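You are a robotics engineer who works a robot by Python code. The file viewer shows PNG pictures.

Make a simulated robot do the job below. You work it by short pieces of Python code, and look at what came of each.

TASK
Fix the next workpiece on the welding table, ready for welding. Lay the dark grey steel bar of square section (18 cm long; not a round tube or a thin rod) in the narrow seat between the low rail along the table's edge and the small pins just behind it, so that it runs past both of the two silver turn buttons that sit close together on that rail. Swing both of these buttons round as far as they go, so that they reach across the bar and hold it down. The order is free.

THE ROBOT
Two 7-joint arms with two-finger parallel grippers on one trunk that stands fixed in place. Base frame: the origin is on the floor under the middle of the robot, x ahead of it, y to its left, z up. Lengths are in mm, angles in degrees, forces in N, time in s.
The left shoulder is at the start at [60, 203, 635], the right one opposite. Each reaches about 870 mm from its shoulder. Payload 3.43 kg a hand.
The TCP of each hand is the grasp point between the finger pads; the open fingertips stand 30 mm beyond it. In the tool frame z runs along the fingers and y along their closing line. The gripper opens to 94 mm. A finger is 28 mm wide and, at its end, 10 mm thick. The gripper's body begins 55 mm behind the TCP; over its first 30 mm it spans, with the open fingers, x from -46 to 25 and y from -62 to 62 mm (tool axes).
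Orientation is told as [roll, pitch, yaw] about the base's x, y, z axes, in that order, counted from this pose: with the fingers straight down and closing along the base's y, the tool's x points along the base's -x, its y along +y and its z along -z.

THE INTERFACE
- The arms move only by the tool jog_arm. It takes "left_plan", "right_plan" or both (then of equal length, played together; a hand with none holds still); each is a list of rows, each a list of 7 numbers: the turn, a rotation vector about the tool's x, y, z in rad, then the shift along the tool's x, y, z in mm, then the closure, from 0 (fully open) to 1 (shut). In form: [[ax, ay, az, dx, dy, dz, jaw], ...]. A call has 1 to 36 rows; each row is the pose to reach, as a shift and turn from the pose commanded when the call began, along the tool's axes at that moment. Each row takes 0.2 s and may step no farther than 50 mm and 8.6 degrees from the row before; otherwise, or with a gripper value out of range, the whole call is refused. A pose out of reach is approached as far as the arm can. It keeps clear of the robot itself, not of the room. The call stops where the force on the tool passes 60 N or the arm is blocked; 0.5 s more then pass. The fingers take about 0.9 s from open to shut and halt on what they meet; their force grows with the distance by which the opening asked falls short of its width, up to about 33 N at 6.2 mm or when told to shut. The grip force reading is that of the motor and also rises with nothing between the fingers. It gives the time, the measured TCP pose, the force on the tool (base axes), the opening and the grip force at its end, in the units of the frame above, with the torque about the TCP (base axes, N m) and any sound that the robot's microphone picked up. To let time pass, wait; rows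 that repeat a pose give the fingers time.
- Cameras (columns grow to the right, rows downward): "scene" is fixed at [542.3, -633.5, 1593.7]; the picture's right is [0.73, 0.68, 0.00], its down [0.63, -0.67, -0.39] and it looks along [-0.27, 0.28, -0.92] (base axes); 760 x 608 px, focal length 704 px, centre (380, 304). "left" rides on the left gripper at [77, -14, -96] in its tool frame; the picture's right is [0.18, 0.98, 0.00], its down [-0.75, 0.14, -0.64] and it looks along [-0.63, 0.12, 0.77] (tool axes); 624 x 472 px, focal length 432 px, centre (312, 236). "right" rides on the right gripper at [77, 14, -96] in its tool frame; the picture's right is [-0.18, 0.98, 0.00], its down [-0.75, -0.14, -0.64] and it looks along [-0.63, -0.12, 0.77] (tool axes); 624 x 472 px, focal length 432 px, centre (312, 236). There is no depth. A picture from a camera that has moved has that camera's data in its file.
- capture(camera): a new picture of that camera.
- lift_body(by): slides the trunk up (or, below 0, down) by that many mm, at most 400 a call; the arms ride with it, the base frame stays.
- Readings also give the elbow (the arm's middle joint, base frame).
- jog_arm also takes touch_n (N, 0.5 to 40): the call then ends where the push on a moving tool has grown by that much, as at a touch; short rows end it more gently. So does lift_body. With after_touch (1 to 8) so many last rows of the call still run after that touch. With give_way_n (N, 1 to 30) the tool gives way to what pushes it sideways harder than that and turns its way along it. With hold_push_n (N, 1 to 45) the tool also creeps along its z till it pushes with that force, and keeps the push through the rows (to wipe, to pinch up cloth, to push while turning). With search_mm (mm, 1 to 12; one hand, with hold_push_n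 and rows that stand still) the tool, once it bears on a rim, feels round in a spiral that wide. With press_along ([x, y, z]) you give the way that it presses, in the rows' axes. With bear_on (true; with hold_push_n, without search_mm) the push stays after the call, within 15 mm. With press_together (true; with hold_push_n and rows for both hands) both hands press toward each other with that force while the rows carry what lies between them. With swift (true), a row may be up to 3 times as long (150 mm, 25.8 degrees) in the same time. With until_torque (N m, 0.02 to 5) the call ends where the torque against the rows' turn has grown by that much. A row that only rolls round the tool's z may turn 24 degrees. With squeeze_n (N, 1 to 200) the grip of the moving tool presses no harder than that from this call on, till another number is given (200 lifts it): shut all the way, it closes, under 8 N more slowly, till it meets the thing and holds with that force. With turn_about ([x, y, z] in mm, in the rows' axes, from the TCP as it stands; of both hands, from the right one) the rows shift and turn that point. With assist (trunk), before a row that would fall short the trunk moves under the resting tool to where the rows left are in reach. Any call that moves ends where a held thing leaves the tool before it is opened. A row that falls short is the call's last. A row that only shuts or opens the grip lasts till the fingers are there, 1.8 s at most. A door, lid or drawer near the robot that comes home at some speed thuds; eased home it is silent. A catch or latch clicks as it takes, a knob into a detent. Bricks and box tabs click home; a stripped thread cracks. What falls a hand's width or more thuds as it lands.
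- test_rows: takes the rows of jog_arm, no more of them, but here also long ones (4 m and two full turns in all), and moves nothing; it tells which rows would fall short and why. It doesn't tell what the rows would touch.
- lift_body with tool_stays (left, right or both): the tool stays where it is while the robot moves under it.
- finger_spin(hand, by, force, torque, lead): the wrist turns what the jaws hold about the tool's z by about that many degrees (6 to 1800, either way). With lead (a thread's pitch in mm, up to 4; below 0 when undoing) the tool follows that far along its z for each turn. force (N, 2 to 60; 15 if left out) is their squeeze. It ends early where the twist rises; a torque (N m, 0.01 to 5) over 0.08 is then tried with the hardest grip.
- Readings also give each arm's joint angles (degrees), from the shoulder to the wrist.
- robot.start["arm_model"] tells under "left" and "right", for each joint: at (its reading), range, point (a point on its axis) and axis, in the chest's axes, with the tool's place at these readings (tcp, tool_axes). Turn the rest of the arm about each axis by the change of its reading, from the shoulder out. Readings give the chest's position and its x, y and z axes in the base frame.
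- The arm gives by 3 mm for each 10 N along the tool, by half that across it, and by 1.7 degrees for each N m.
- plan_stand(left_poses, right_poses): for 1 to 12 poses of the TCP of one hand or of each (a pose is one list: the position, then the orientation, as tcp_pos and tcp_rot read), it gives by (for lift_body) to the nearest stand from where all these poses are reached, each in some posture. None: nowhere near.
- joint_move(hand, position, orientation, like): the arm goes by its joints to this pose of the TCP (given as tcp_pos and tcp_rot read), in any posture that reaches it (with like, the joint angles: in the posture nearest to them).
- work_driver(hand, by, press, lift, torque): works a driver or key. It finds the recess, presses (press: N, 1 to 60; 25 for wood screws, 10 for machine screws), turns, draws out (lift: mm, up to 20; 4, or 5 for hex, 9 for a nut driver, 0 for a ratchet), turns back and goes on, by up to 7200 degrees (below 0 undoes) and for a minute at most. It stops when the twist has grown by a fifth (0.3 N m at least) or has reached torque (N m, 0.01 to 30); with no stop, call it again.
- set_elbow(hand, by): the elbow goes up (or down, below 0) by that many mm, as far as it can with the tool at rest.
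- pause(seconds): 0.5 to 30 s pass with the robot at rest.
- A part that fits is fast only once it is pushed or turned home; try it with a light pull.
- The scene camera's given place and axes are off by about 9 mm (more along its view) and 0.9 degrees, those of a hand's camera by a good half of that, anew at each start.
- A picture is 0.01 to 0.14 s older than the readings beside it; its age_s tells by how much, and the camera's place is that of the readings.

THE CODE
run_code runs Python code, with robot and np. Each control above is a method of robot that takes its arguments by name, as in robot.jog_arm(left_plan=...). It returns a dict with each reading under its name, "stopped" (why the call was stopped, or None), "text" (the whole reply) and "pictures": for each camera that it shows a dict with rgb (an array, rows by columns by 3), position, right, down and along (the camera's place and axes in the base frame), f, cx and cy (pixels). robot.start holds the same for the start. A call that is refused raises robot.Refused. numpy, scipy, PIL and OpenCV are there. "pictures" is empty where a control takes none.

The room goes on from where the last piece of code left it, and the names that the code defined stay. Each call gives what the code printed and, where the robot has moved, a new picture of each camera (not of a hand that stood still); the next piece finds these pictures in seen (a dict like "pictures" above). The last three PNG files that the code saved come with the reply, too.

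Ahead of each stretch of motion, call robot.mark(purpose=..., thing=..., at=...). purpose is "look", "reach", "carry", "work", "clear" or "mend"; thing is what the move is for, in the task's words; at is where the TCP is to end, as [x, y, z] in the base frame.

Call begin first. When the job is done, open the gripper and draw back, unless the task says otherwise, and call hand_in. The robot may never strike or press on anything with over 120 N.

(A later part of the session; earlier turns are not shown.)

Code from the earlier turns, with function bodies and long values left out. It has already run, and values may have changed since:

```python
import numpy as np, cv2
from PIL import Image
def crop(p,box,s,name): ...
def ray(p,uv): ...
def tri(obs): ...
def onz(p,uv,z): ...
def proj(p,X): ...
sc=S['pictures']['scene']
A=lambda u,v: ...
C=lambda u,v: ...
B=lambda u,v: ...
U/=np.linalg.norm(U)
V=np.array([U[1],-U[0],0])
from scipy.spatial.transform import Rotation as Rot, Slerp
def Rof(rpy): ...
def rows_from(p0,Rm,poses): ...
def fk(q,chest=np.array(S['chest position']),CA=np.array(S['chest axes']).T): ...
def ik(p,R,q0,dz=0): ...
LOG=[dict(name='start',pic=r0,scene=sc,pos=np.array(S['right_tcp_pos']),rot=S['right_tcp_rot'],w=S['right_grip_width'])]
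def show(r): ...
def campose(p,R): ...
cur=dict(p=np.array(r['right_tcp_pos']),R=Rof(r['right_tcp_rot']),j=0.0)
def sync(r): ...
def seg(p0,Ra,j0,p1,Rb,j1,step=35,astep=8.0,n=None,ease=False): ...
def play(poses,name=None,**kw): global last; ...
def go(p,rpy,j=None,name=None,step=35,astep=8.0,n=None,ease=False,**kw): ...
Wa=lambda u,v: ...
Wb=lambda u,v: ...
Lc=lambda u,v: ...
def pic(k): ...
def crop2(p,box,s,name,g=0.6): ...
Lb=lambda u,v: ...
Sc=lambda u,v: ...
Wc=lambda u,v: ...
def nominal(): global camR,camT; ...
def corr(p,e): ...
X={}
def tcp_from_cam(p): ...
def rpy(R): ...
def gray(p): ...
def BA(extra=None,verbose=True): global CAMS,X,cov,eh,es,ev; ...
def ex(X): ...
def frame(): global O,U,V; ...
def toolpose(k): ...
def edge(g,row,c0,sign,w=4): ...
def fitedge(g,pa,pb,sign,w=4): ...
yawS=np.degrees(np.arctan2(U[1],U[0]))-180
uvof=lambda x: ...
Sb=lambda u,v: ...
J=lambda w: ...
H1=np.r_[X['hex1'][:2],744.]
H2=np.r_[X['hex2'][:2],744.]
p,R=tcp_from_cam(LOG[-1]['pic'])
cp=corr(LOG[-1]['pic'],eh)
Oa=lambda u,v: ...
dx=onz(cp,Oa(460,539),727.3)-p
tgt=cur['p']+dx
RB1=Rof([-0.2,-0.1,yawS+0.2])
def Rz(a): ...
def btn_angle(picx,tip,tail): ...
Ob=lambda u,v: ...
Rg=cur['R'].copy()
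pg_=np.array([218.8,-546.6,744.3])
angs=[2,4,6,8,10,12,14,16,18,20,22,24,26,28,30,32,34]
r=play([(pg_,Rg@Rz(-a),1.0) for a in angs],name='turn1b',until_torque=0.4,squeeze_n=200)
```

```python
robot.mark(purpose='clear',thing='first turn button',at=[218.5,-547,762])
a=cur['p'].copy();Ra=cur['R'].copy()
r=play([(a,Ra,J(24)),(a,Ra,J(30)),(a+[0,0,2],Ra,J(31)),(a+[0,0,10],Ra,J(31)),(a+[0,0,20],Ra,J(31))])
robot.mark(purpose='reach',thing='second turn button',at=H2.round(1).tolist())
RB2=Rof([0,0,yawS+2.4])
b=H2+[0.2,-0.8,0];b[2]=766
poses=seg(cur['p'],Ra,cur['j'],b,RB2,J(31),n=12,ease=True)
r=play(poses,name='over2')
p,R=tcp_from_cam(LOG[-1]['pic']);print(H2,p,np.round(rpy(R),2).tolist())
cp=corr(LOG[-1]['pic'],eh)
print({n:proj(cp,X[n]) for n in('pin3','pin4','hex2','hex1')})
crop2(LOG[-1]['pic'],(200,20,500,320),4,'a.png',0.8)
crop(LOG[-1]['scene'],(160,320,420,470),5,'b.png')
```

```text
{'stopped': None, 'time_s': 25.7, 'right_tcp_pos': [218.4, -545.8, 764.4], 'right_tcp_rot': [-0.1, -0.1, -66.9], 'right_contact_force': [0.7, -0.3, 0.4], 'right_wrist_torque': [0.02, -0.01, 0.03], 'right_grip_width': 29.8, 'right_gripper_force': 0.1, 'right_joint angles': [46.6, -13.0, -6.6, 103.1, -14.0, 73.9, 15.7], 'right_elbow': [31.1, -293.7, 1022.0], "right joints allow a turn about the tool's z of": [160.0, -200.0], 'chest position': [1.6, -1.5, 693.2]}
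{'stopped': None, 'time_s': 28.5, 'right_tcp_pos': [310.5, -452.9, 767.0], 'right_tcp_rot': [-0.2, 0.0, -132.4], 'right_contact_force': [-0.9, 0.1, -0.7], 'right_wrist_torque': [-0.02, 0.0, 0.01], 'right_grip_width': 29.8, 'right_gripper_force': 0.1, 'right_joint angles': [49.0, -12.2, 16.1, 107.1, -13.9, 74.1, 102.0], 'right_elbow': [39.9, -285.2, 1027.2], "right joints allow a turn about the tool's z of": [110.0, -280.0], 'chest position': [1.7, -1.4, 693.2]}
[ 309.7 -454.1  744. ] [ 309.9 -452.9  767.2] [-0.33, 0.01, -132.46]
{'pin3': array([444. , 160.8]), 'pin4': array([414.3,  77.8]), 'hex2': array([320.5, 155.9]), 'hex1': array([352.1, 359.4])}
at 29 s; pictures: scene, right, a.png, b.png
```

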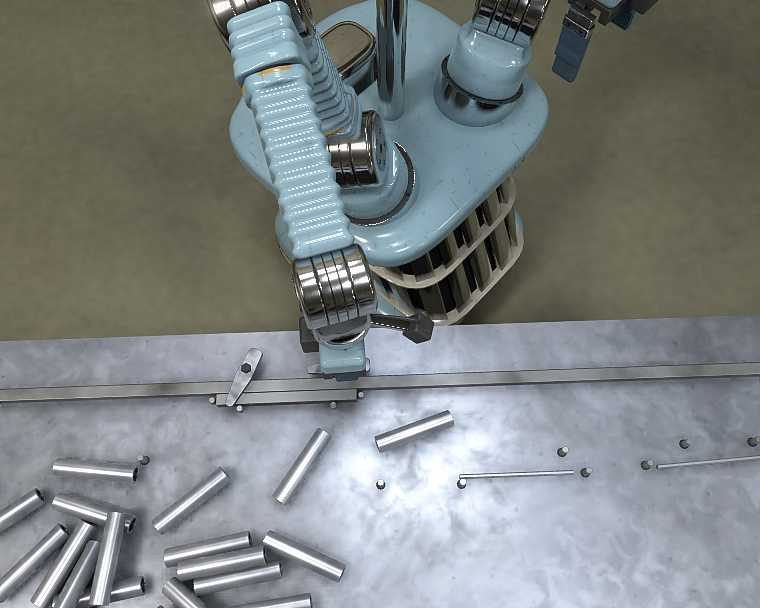

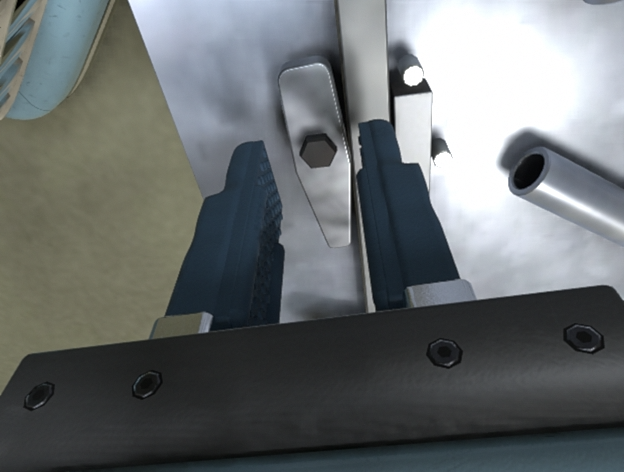

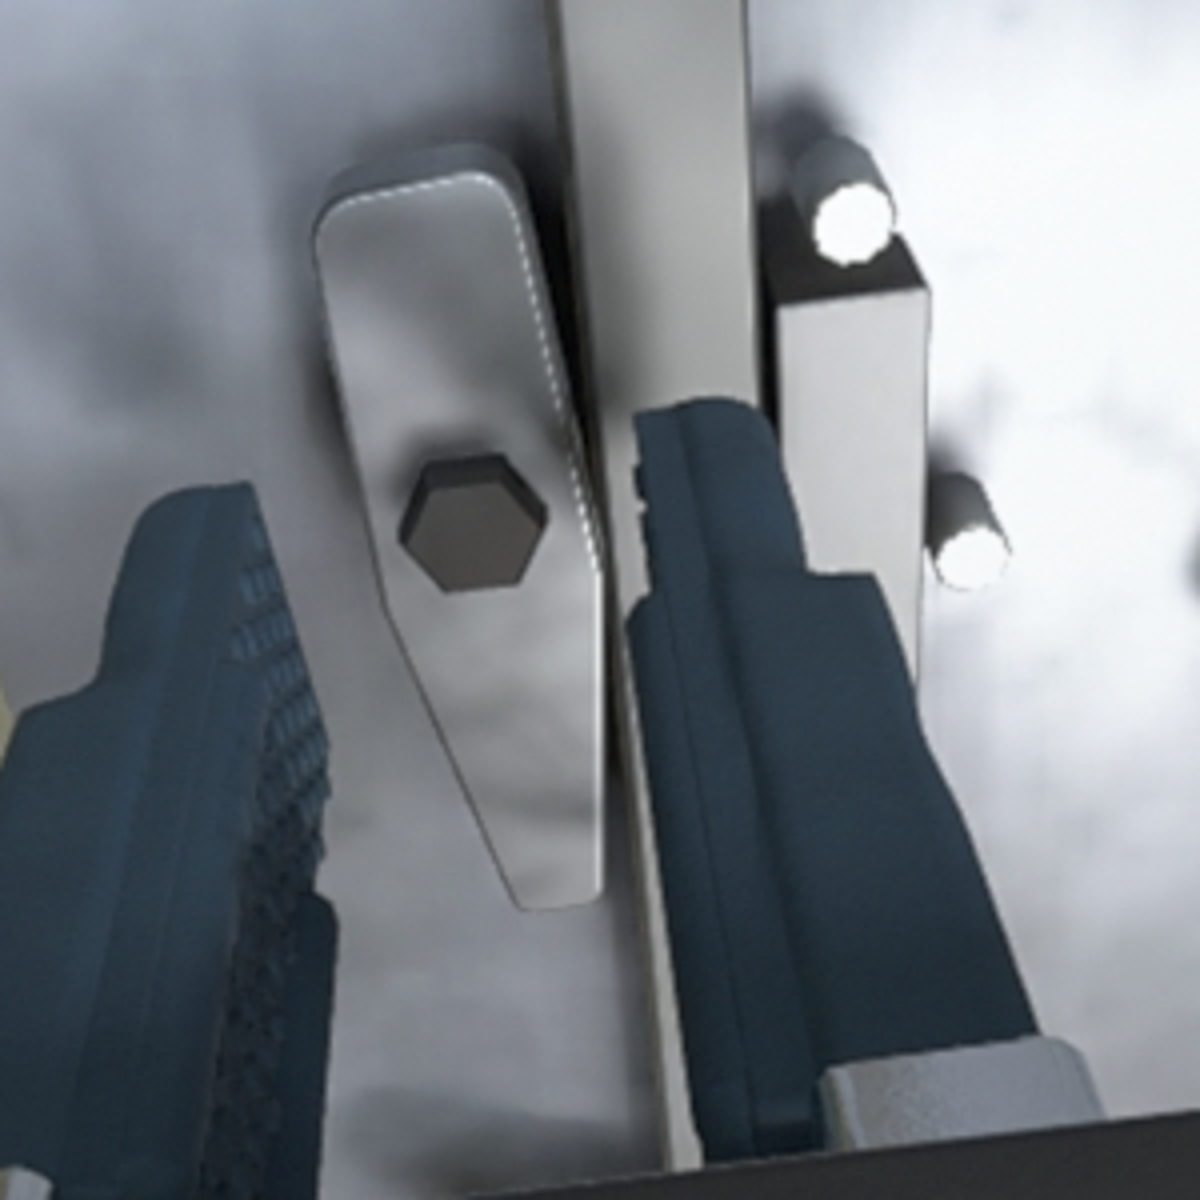

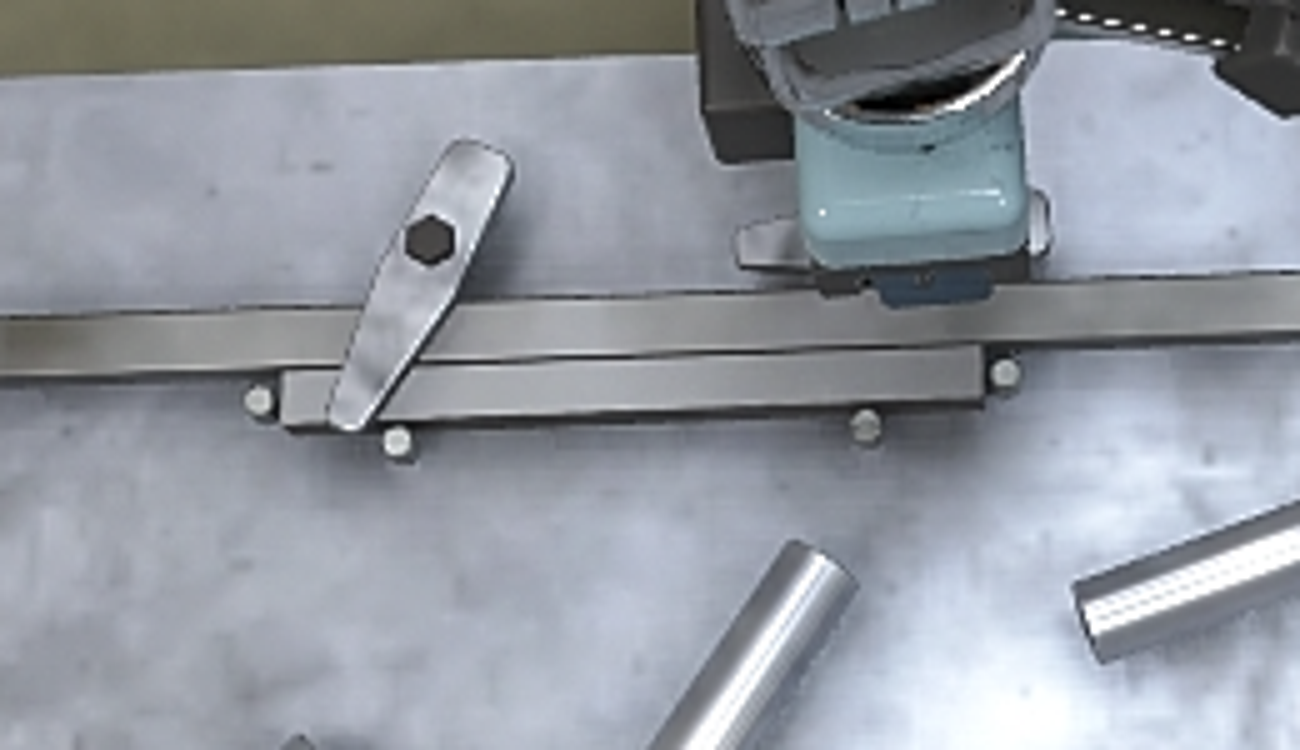

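```python
print('btn2',btn_angle(LOG[-1]['pic'],Oa(562,909),Oa(411,184)))
dx=onz(cp,Oa(474,534),727.3)-p;dx[2]=744-p[2];print(dx)
tgt=cur['p']+dx
RB2=Rof([0.2,0,yawS+2.8])
r=play(seg(cur['p'],cur['R'],cur['j'],tgt,RB2,cur['j'],n=4,ease=True))
if abs(r['right_contact_force'][2])<4:
    r=play([(tgt,RB2,1.0)],name='grip2')
    if 20<r['right_grip_width']<23 and np.linalg.norm(r['right_contact_force'])<10:
        robot.mark(purpose='work',thing='second turn button',at=H2.round(1).tolist())
        angs=[4,11,19,27,35,43,50,55,58.5,61,63,64.5,66,67.5,69,70.5,72,74,76,78,80]
        r=play([(tgt,RB2@Rz(-a),1.0) for a in angs],name='turn2',until_torque=0.7)
crop2(LOG[-1]['pic'],(100,20,550,340),3,'a.png',0.8)
crop(LOG[-1]['scene'],(160,320,420,470),5,'b.png')
```

```text
btn2 (2.6, (27.8, -25.7), (109.3, -29.5))
[  0.1  -0.  -23.2]
{'stopped': None, 'time_s': 29.7, 'right_tcp_pos': [309.5, -454.5, 743.7], 'right_tcp_rot': [0.3, 0.0, -131.9], 'right_contact_force': [0.4, -0.3, -0.5], 'right_wrist_torque': [0.0, 0.0, 0.01], 'right_grip_width': 29.8, 'right_gripper_force': 0.0, 'right_joint angles': [49.1, -11.7, 15.5, 110.7, -14.5, 69.5, 101.9], 'right_elbow': [41.5, -289.2, 1025.7], "right joints allow a turn about the tool's z of": [70.0, -280.0], 'chest position': [1.7, -1.4, 693.2]}
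{'stopped': None, 'time_s': 30.2, 'right_tcp_pos': [309.7, -454.7, 743.9], 'right_tcp_rot': [0.3, 0.1, -131.9], 'right_contact_force': [0.9, -0.4, 0.2], 'right_mean force': [0.66, -0.28, -0.16], 'right_wrist_torque': [0.03, 0.02, 0.05], 'right_grip_width': 21.8, 'right_gripper_force': 32.8, 'right_joint angles': [49.1, -11.7, 15.5, 110.6, -14.5, 69.6, 101.9], 'right_elbow': [43.7, -290.2, 1025.4], "right joints allow a turn about the tool's z of": [70.0, -280.0], 'chest position': [1.7, -1.5, 693.2]}
{'stopped': 'stopped in row 16 (right hand): the torque grew by the amount asked; the commanded pose is now the measured one', 'time_s': 34.1, 'right_tcp_pos': [309.4, -453.0, 745.1], 'right_tcp_rot': [0.1, 0.2, -64.1], 'right_contact_force': [-0.7, 0.1, 0.9], 'right_wrist_torque': [-0.06, -0.01, -0.01], 'right_grip_width': 21.8, 'right_gripper_force': 32.3, 'right_joint angles': [39.6, -11.2, 7.5, 110.5, -16.3, 70.5, 36.1], 'right_elbow': [40.6, -298.4, 1025.7], "right joints allow a turn about the tool's z of": [140.0, -210.0], 'chest position': [1.7, -1.4, 693.1]}
at 34 s; pictures: scene, right, a.png, b.png
```

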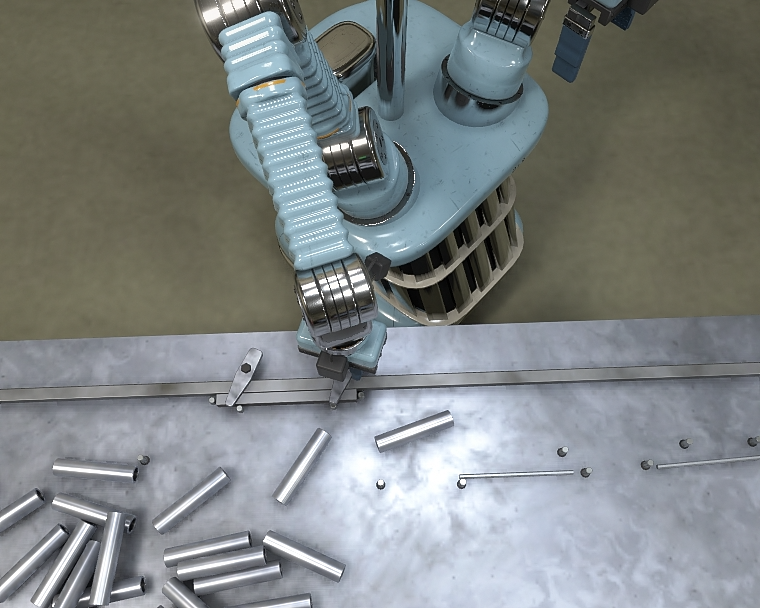

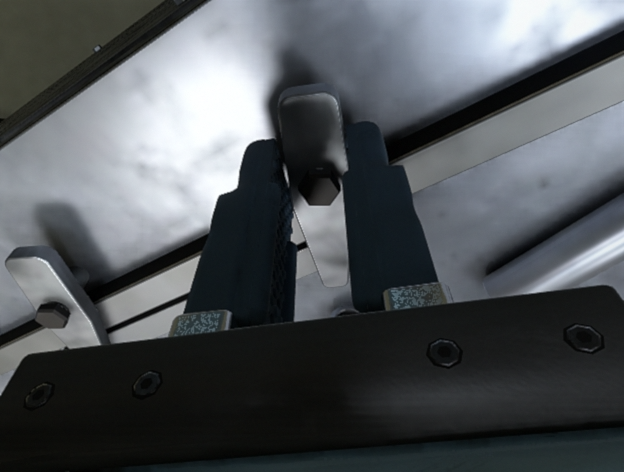

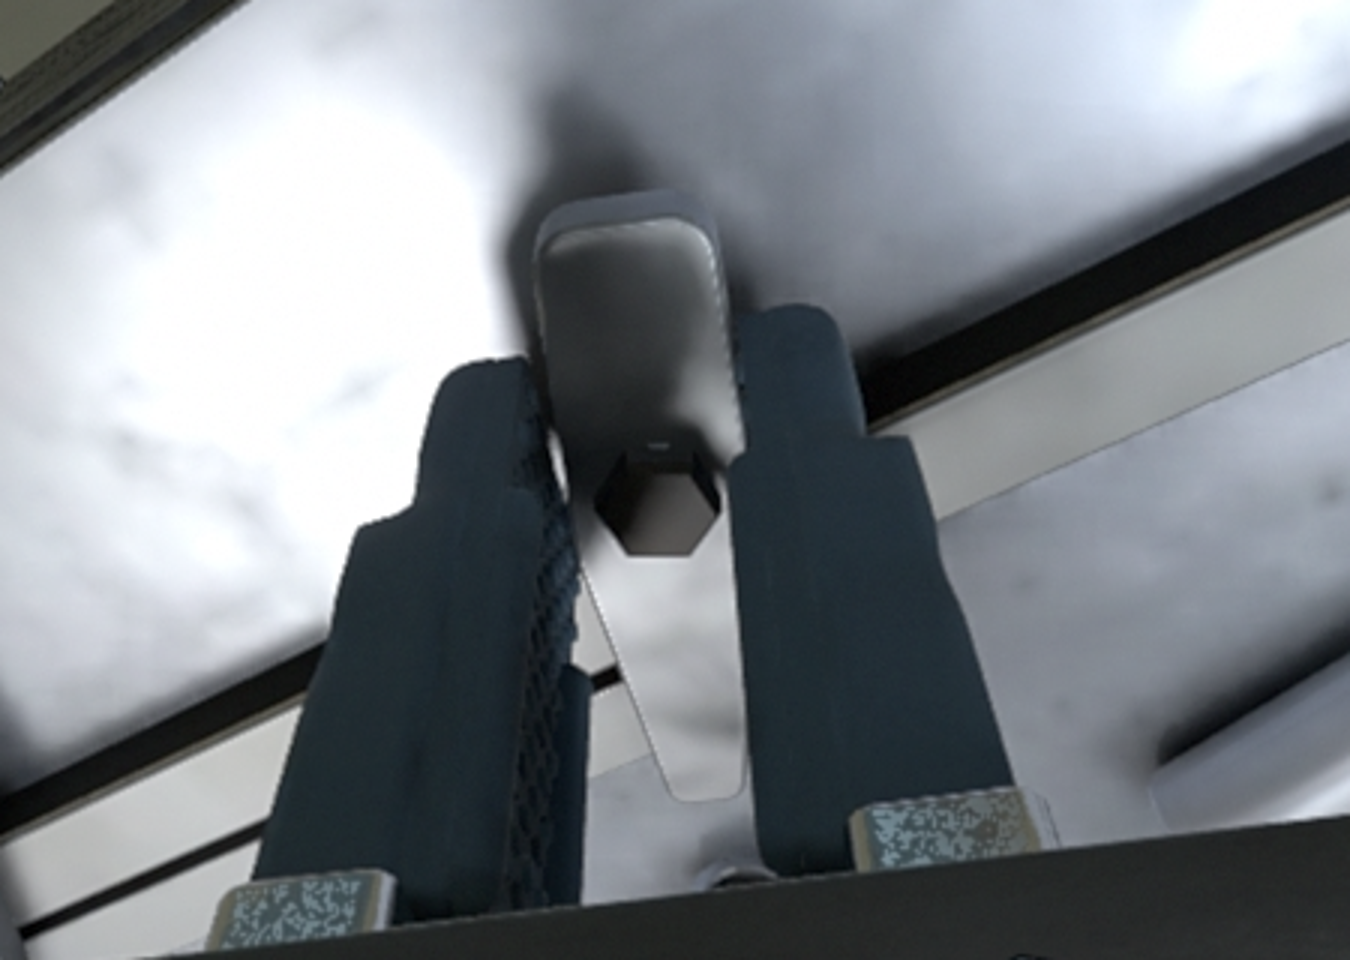

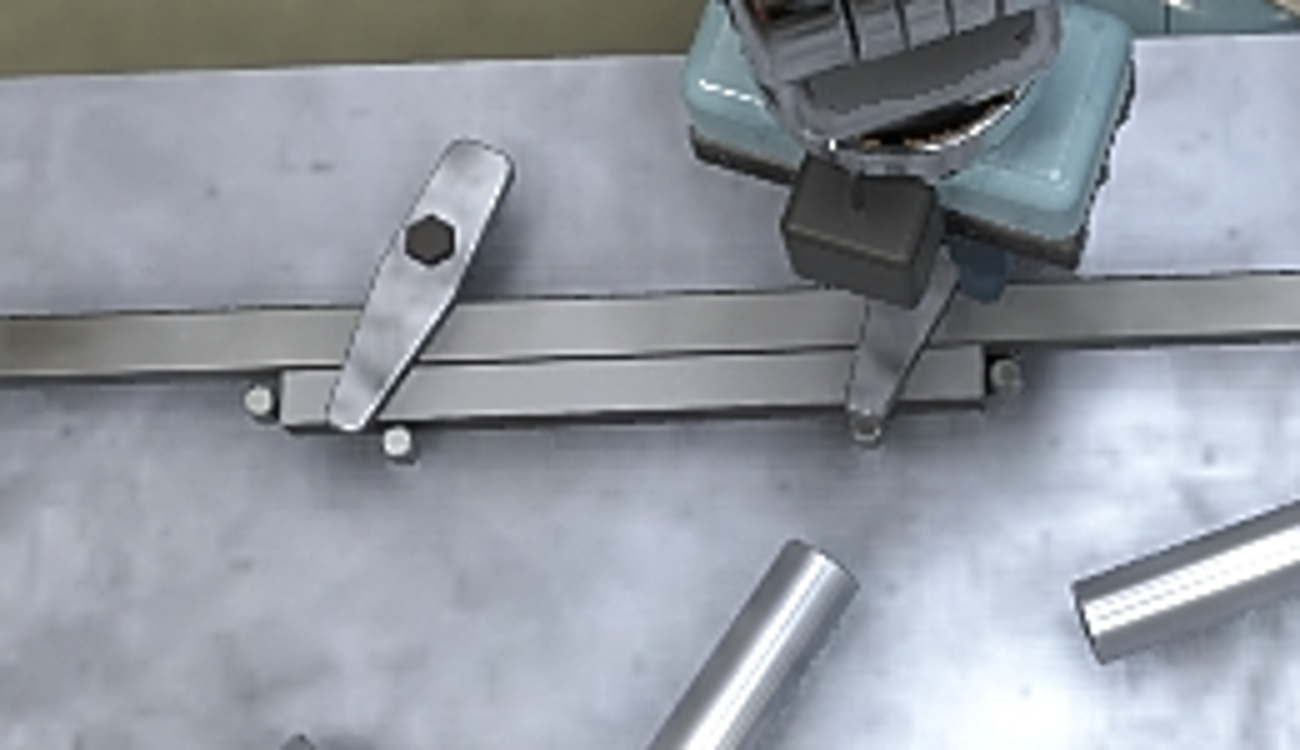

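```python
print('btn2',btn_angle(LOG[-1]['pic'],Ob(708,801),Ob(622,223)))
for L in LOG[-6:]: print(L['name'],L['rot'],np.round(rpy(tcp_from_cam(L['pic'])[1]),2).tolist())
crop2(LOG[-1]['pic'],(0,190,200,360),6,'a.png',0.7)
```

```text
btn2 (67.5, (59.1, 18.8), (90.3, -56.7))
grip1 [-0.1, 0.0, -134.4] [-0.22, -0.02, -134.41]
turn1 [-0.1, 0.0, -67.0] [-0.12, 0.14, -67.06]
turn1b [-0.1, -0.1, -66.9] [-0.11, 0.07, -66.98]
over2 [-0.2, 0.0, -132.4] [-0.33, 0.01, -132.46]
grip2 [0.3, 0.1, -131.9] [0.1, 0.02, -131.84]
turn2 [0.1, 0.2, -64.1] [0.02, 0.2, -64.24]
at 34 s; pictures: a.png
```

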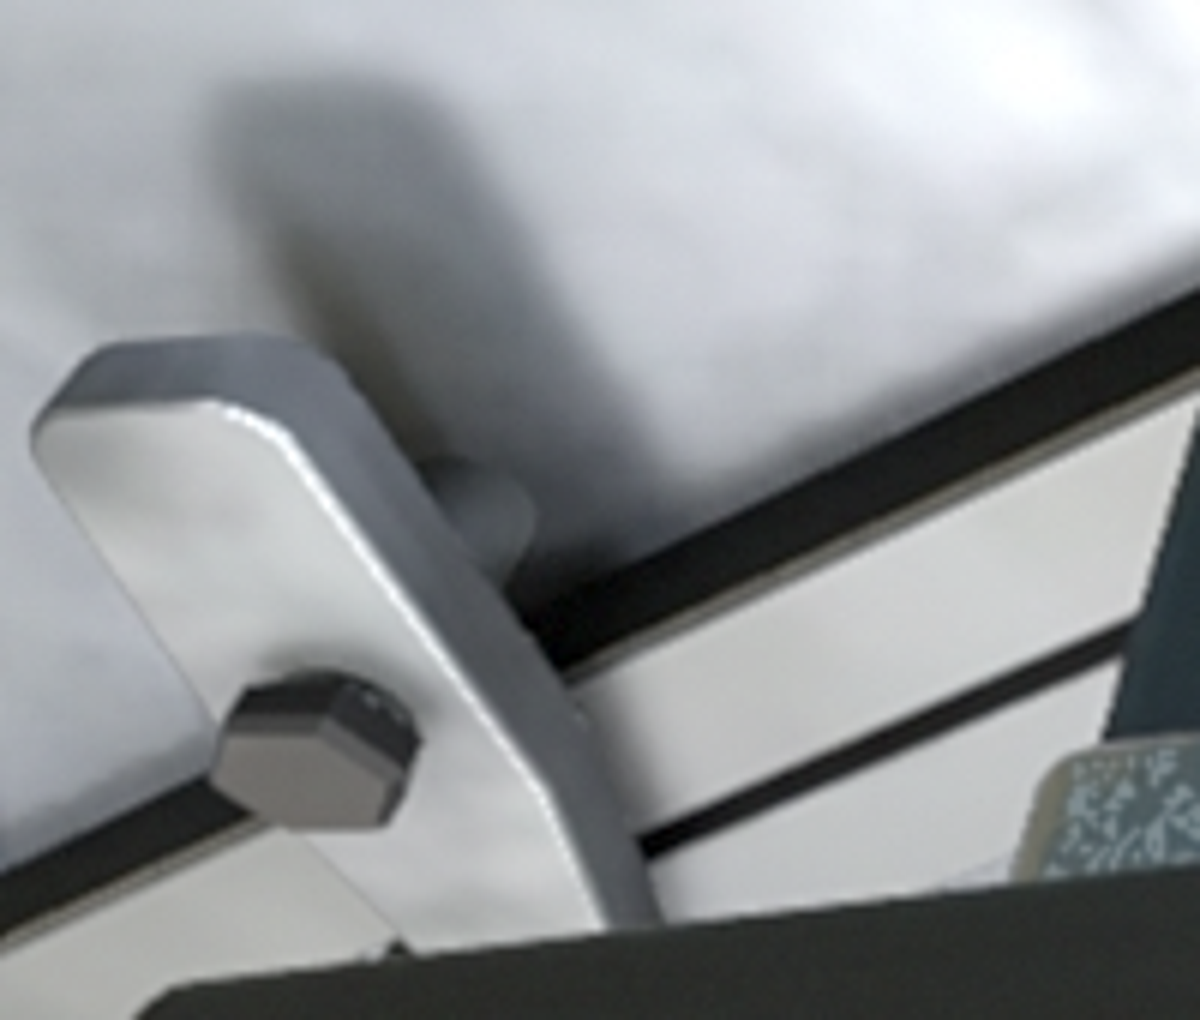

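```python
a=cur['p'].copy();Ra=cur['R'].copy()
e=a+np.array([-15,75,130.])
robot.mark(purpose='clear',thing='second turn button',at=e.round(0).tolist())
path=[((0,0,0),24),((0,0,0),30),((0,0,3),31),((0,0,14),32),((0,2,36),42),((-3,13,66),60),((-8,36,97),78),((-13,62,121),94),((-15,75,130),94)]
r=play([(a+np.array(d,float),Ra,J(w)) for d,w in path],name='end')
s2=LOG[-1]['scene']
crop(s2,(160,320,420,470),5,'b.png')
d=np.abs(cv2.GaussianBlur(gray(s2),(0,0),1)-cv2.GaussianBlur(gray(sc),(0,0),1))
Image.fromarray(np.clip(d[300:]*3,0,255).astype(np.uint8)).resize((1520,616)).save('a.png')
```

```text
{'stopped': None, 'time_s': 36.5, 'right_tcp_pos': [294.4, -378.7, 873.8], 'right_tcp_rot': [0.0, 0.2, -64.2], 'right_contact_force': [-0.3, -0.3, 0.3], 'right_wrist_torque': [-0.03, 0.0, 0.01], 'right_grip_width': 94.1, 'right_gripper_force': 0.1, 'right_joint angles': [34.5, -19.4, 17.3, 99.0, -13.3, 93.3, 44.8], 'right_elbow': [-3.0, -264.8, 1026.6], "right joints allow a turn about the tool's z of": [180.0, -240.0], 'chest position': [1.6, -1.3, 693.2]}
at 36 s; pictures: scene, right, b.png, a.png
```

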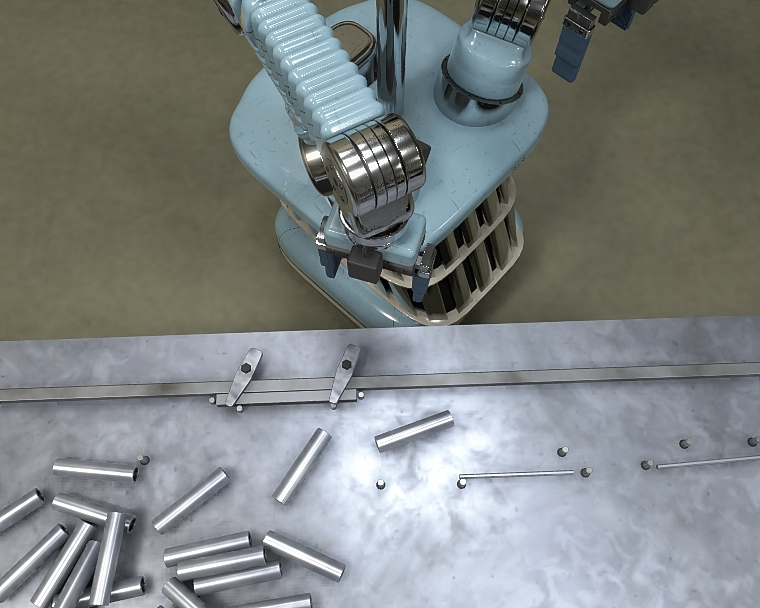

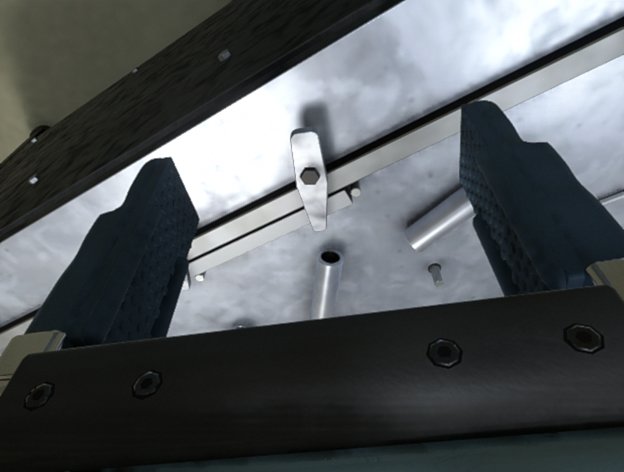

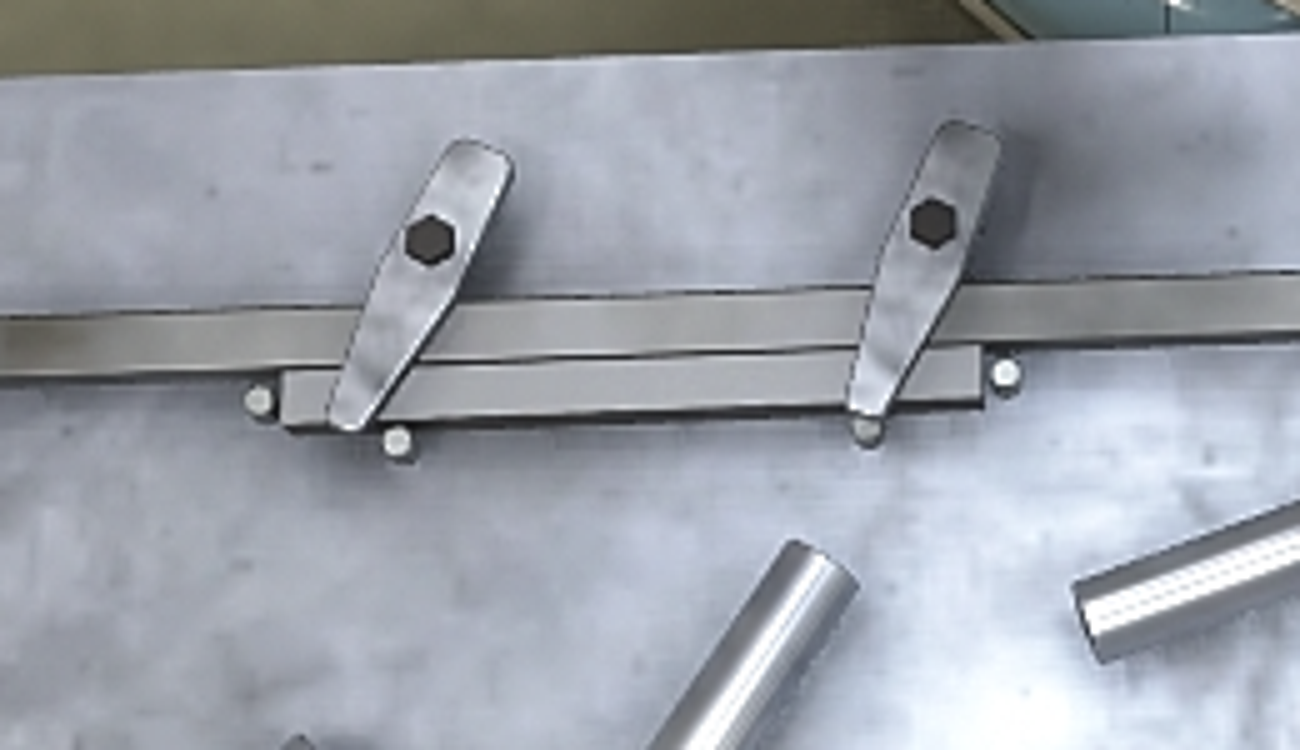

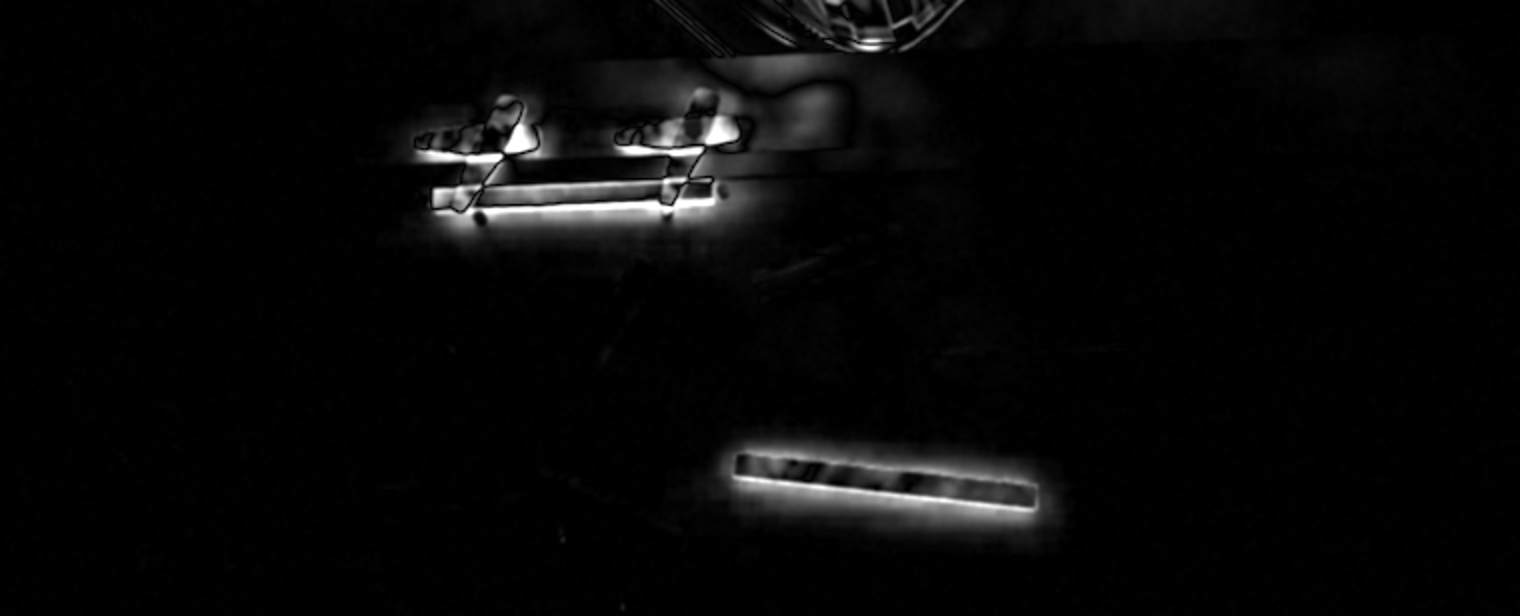

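Request:
hand_in()

```text
Handed in.
```

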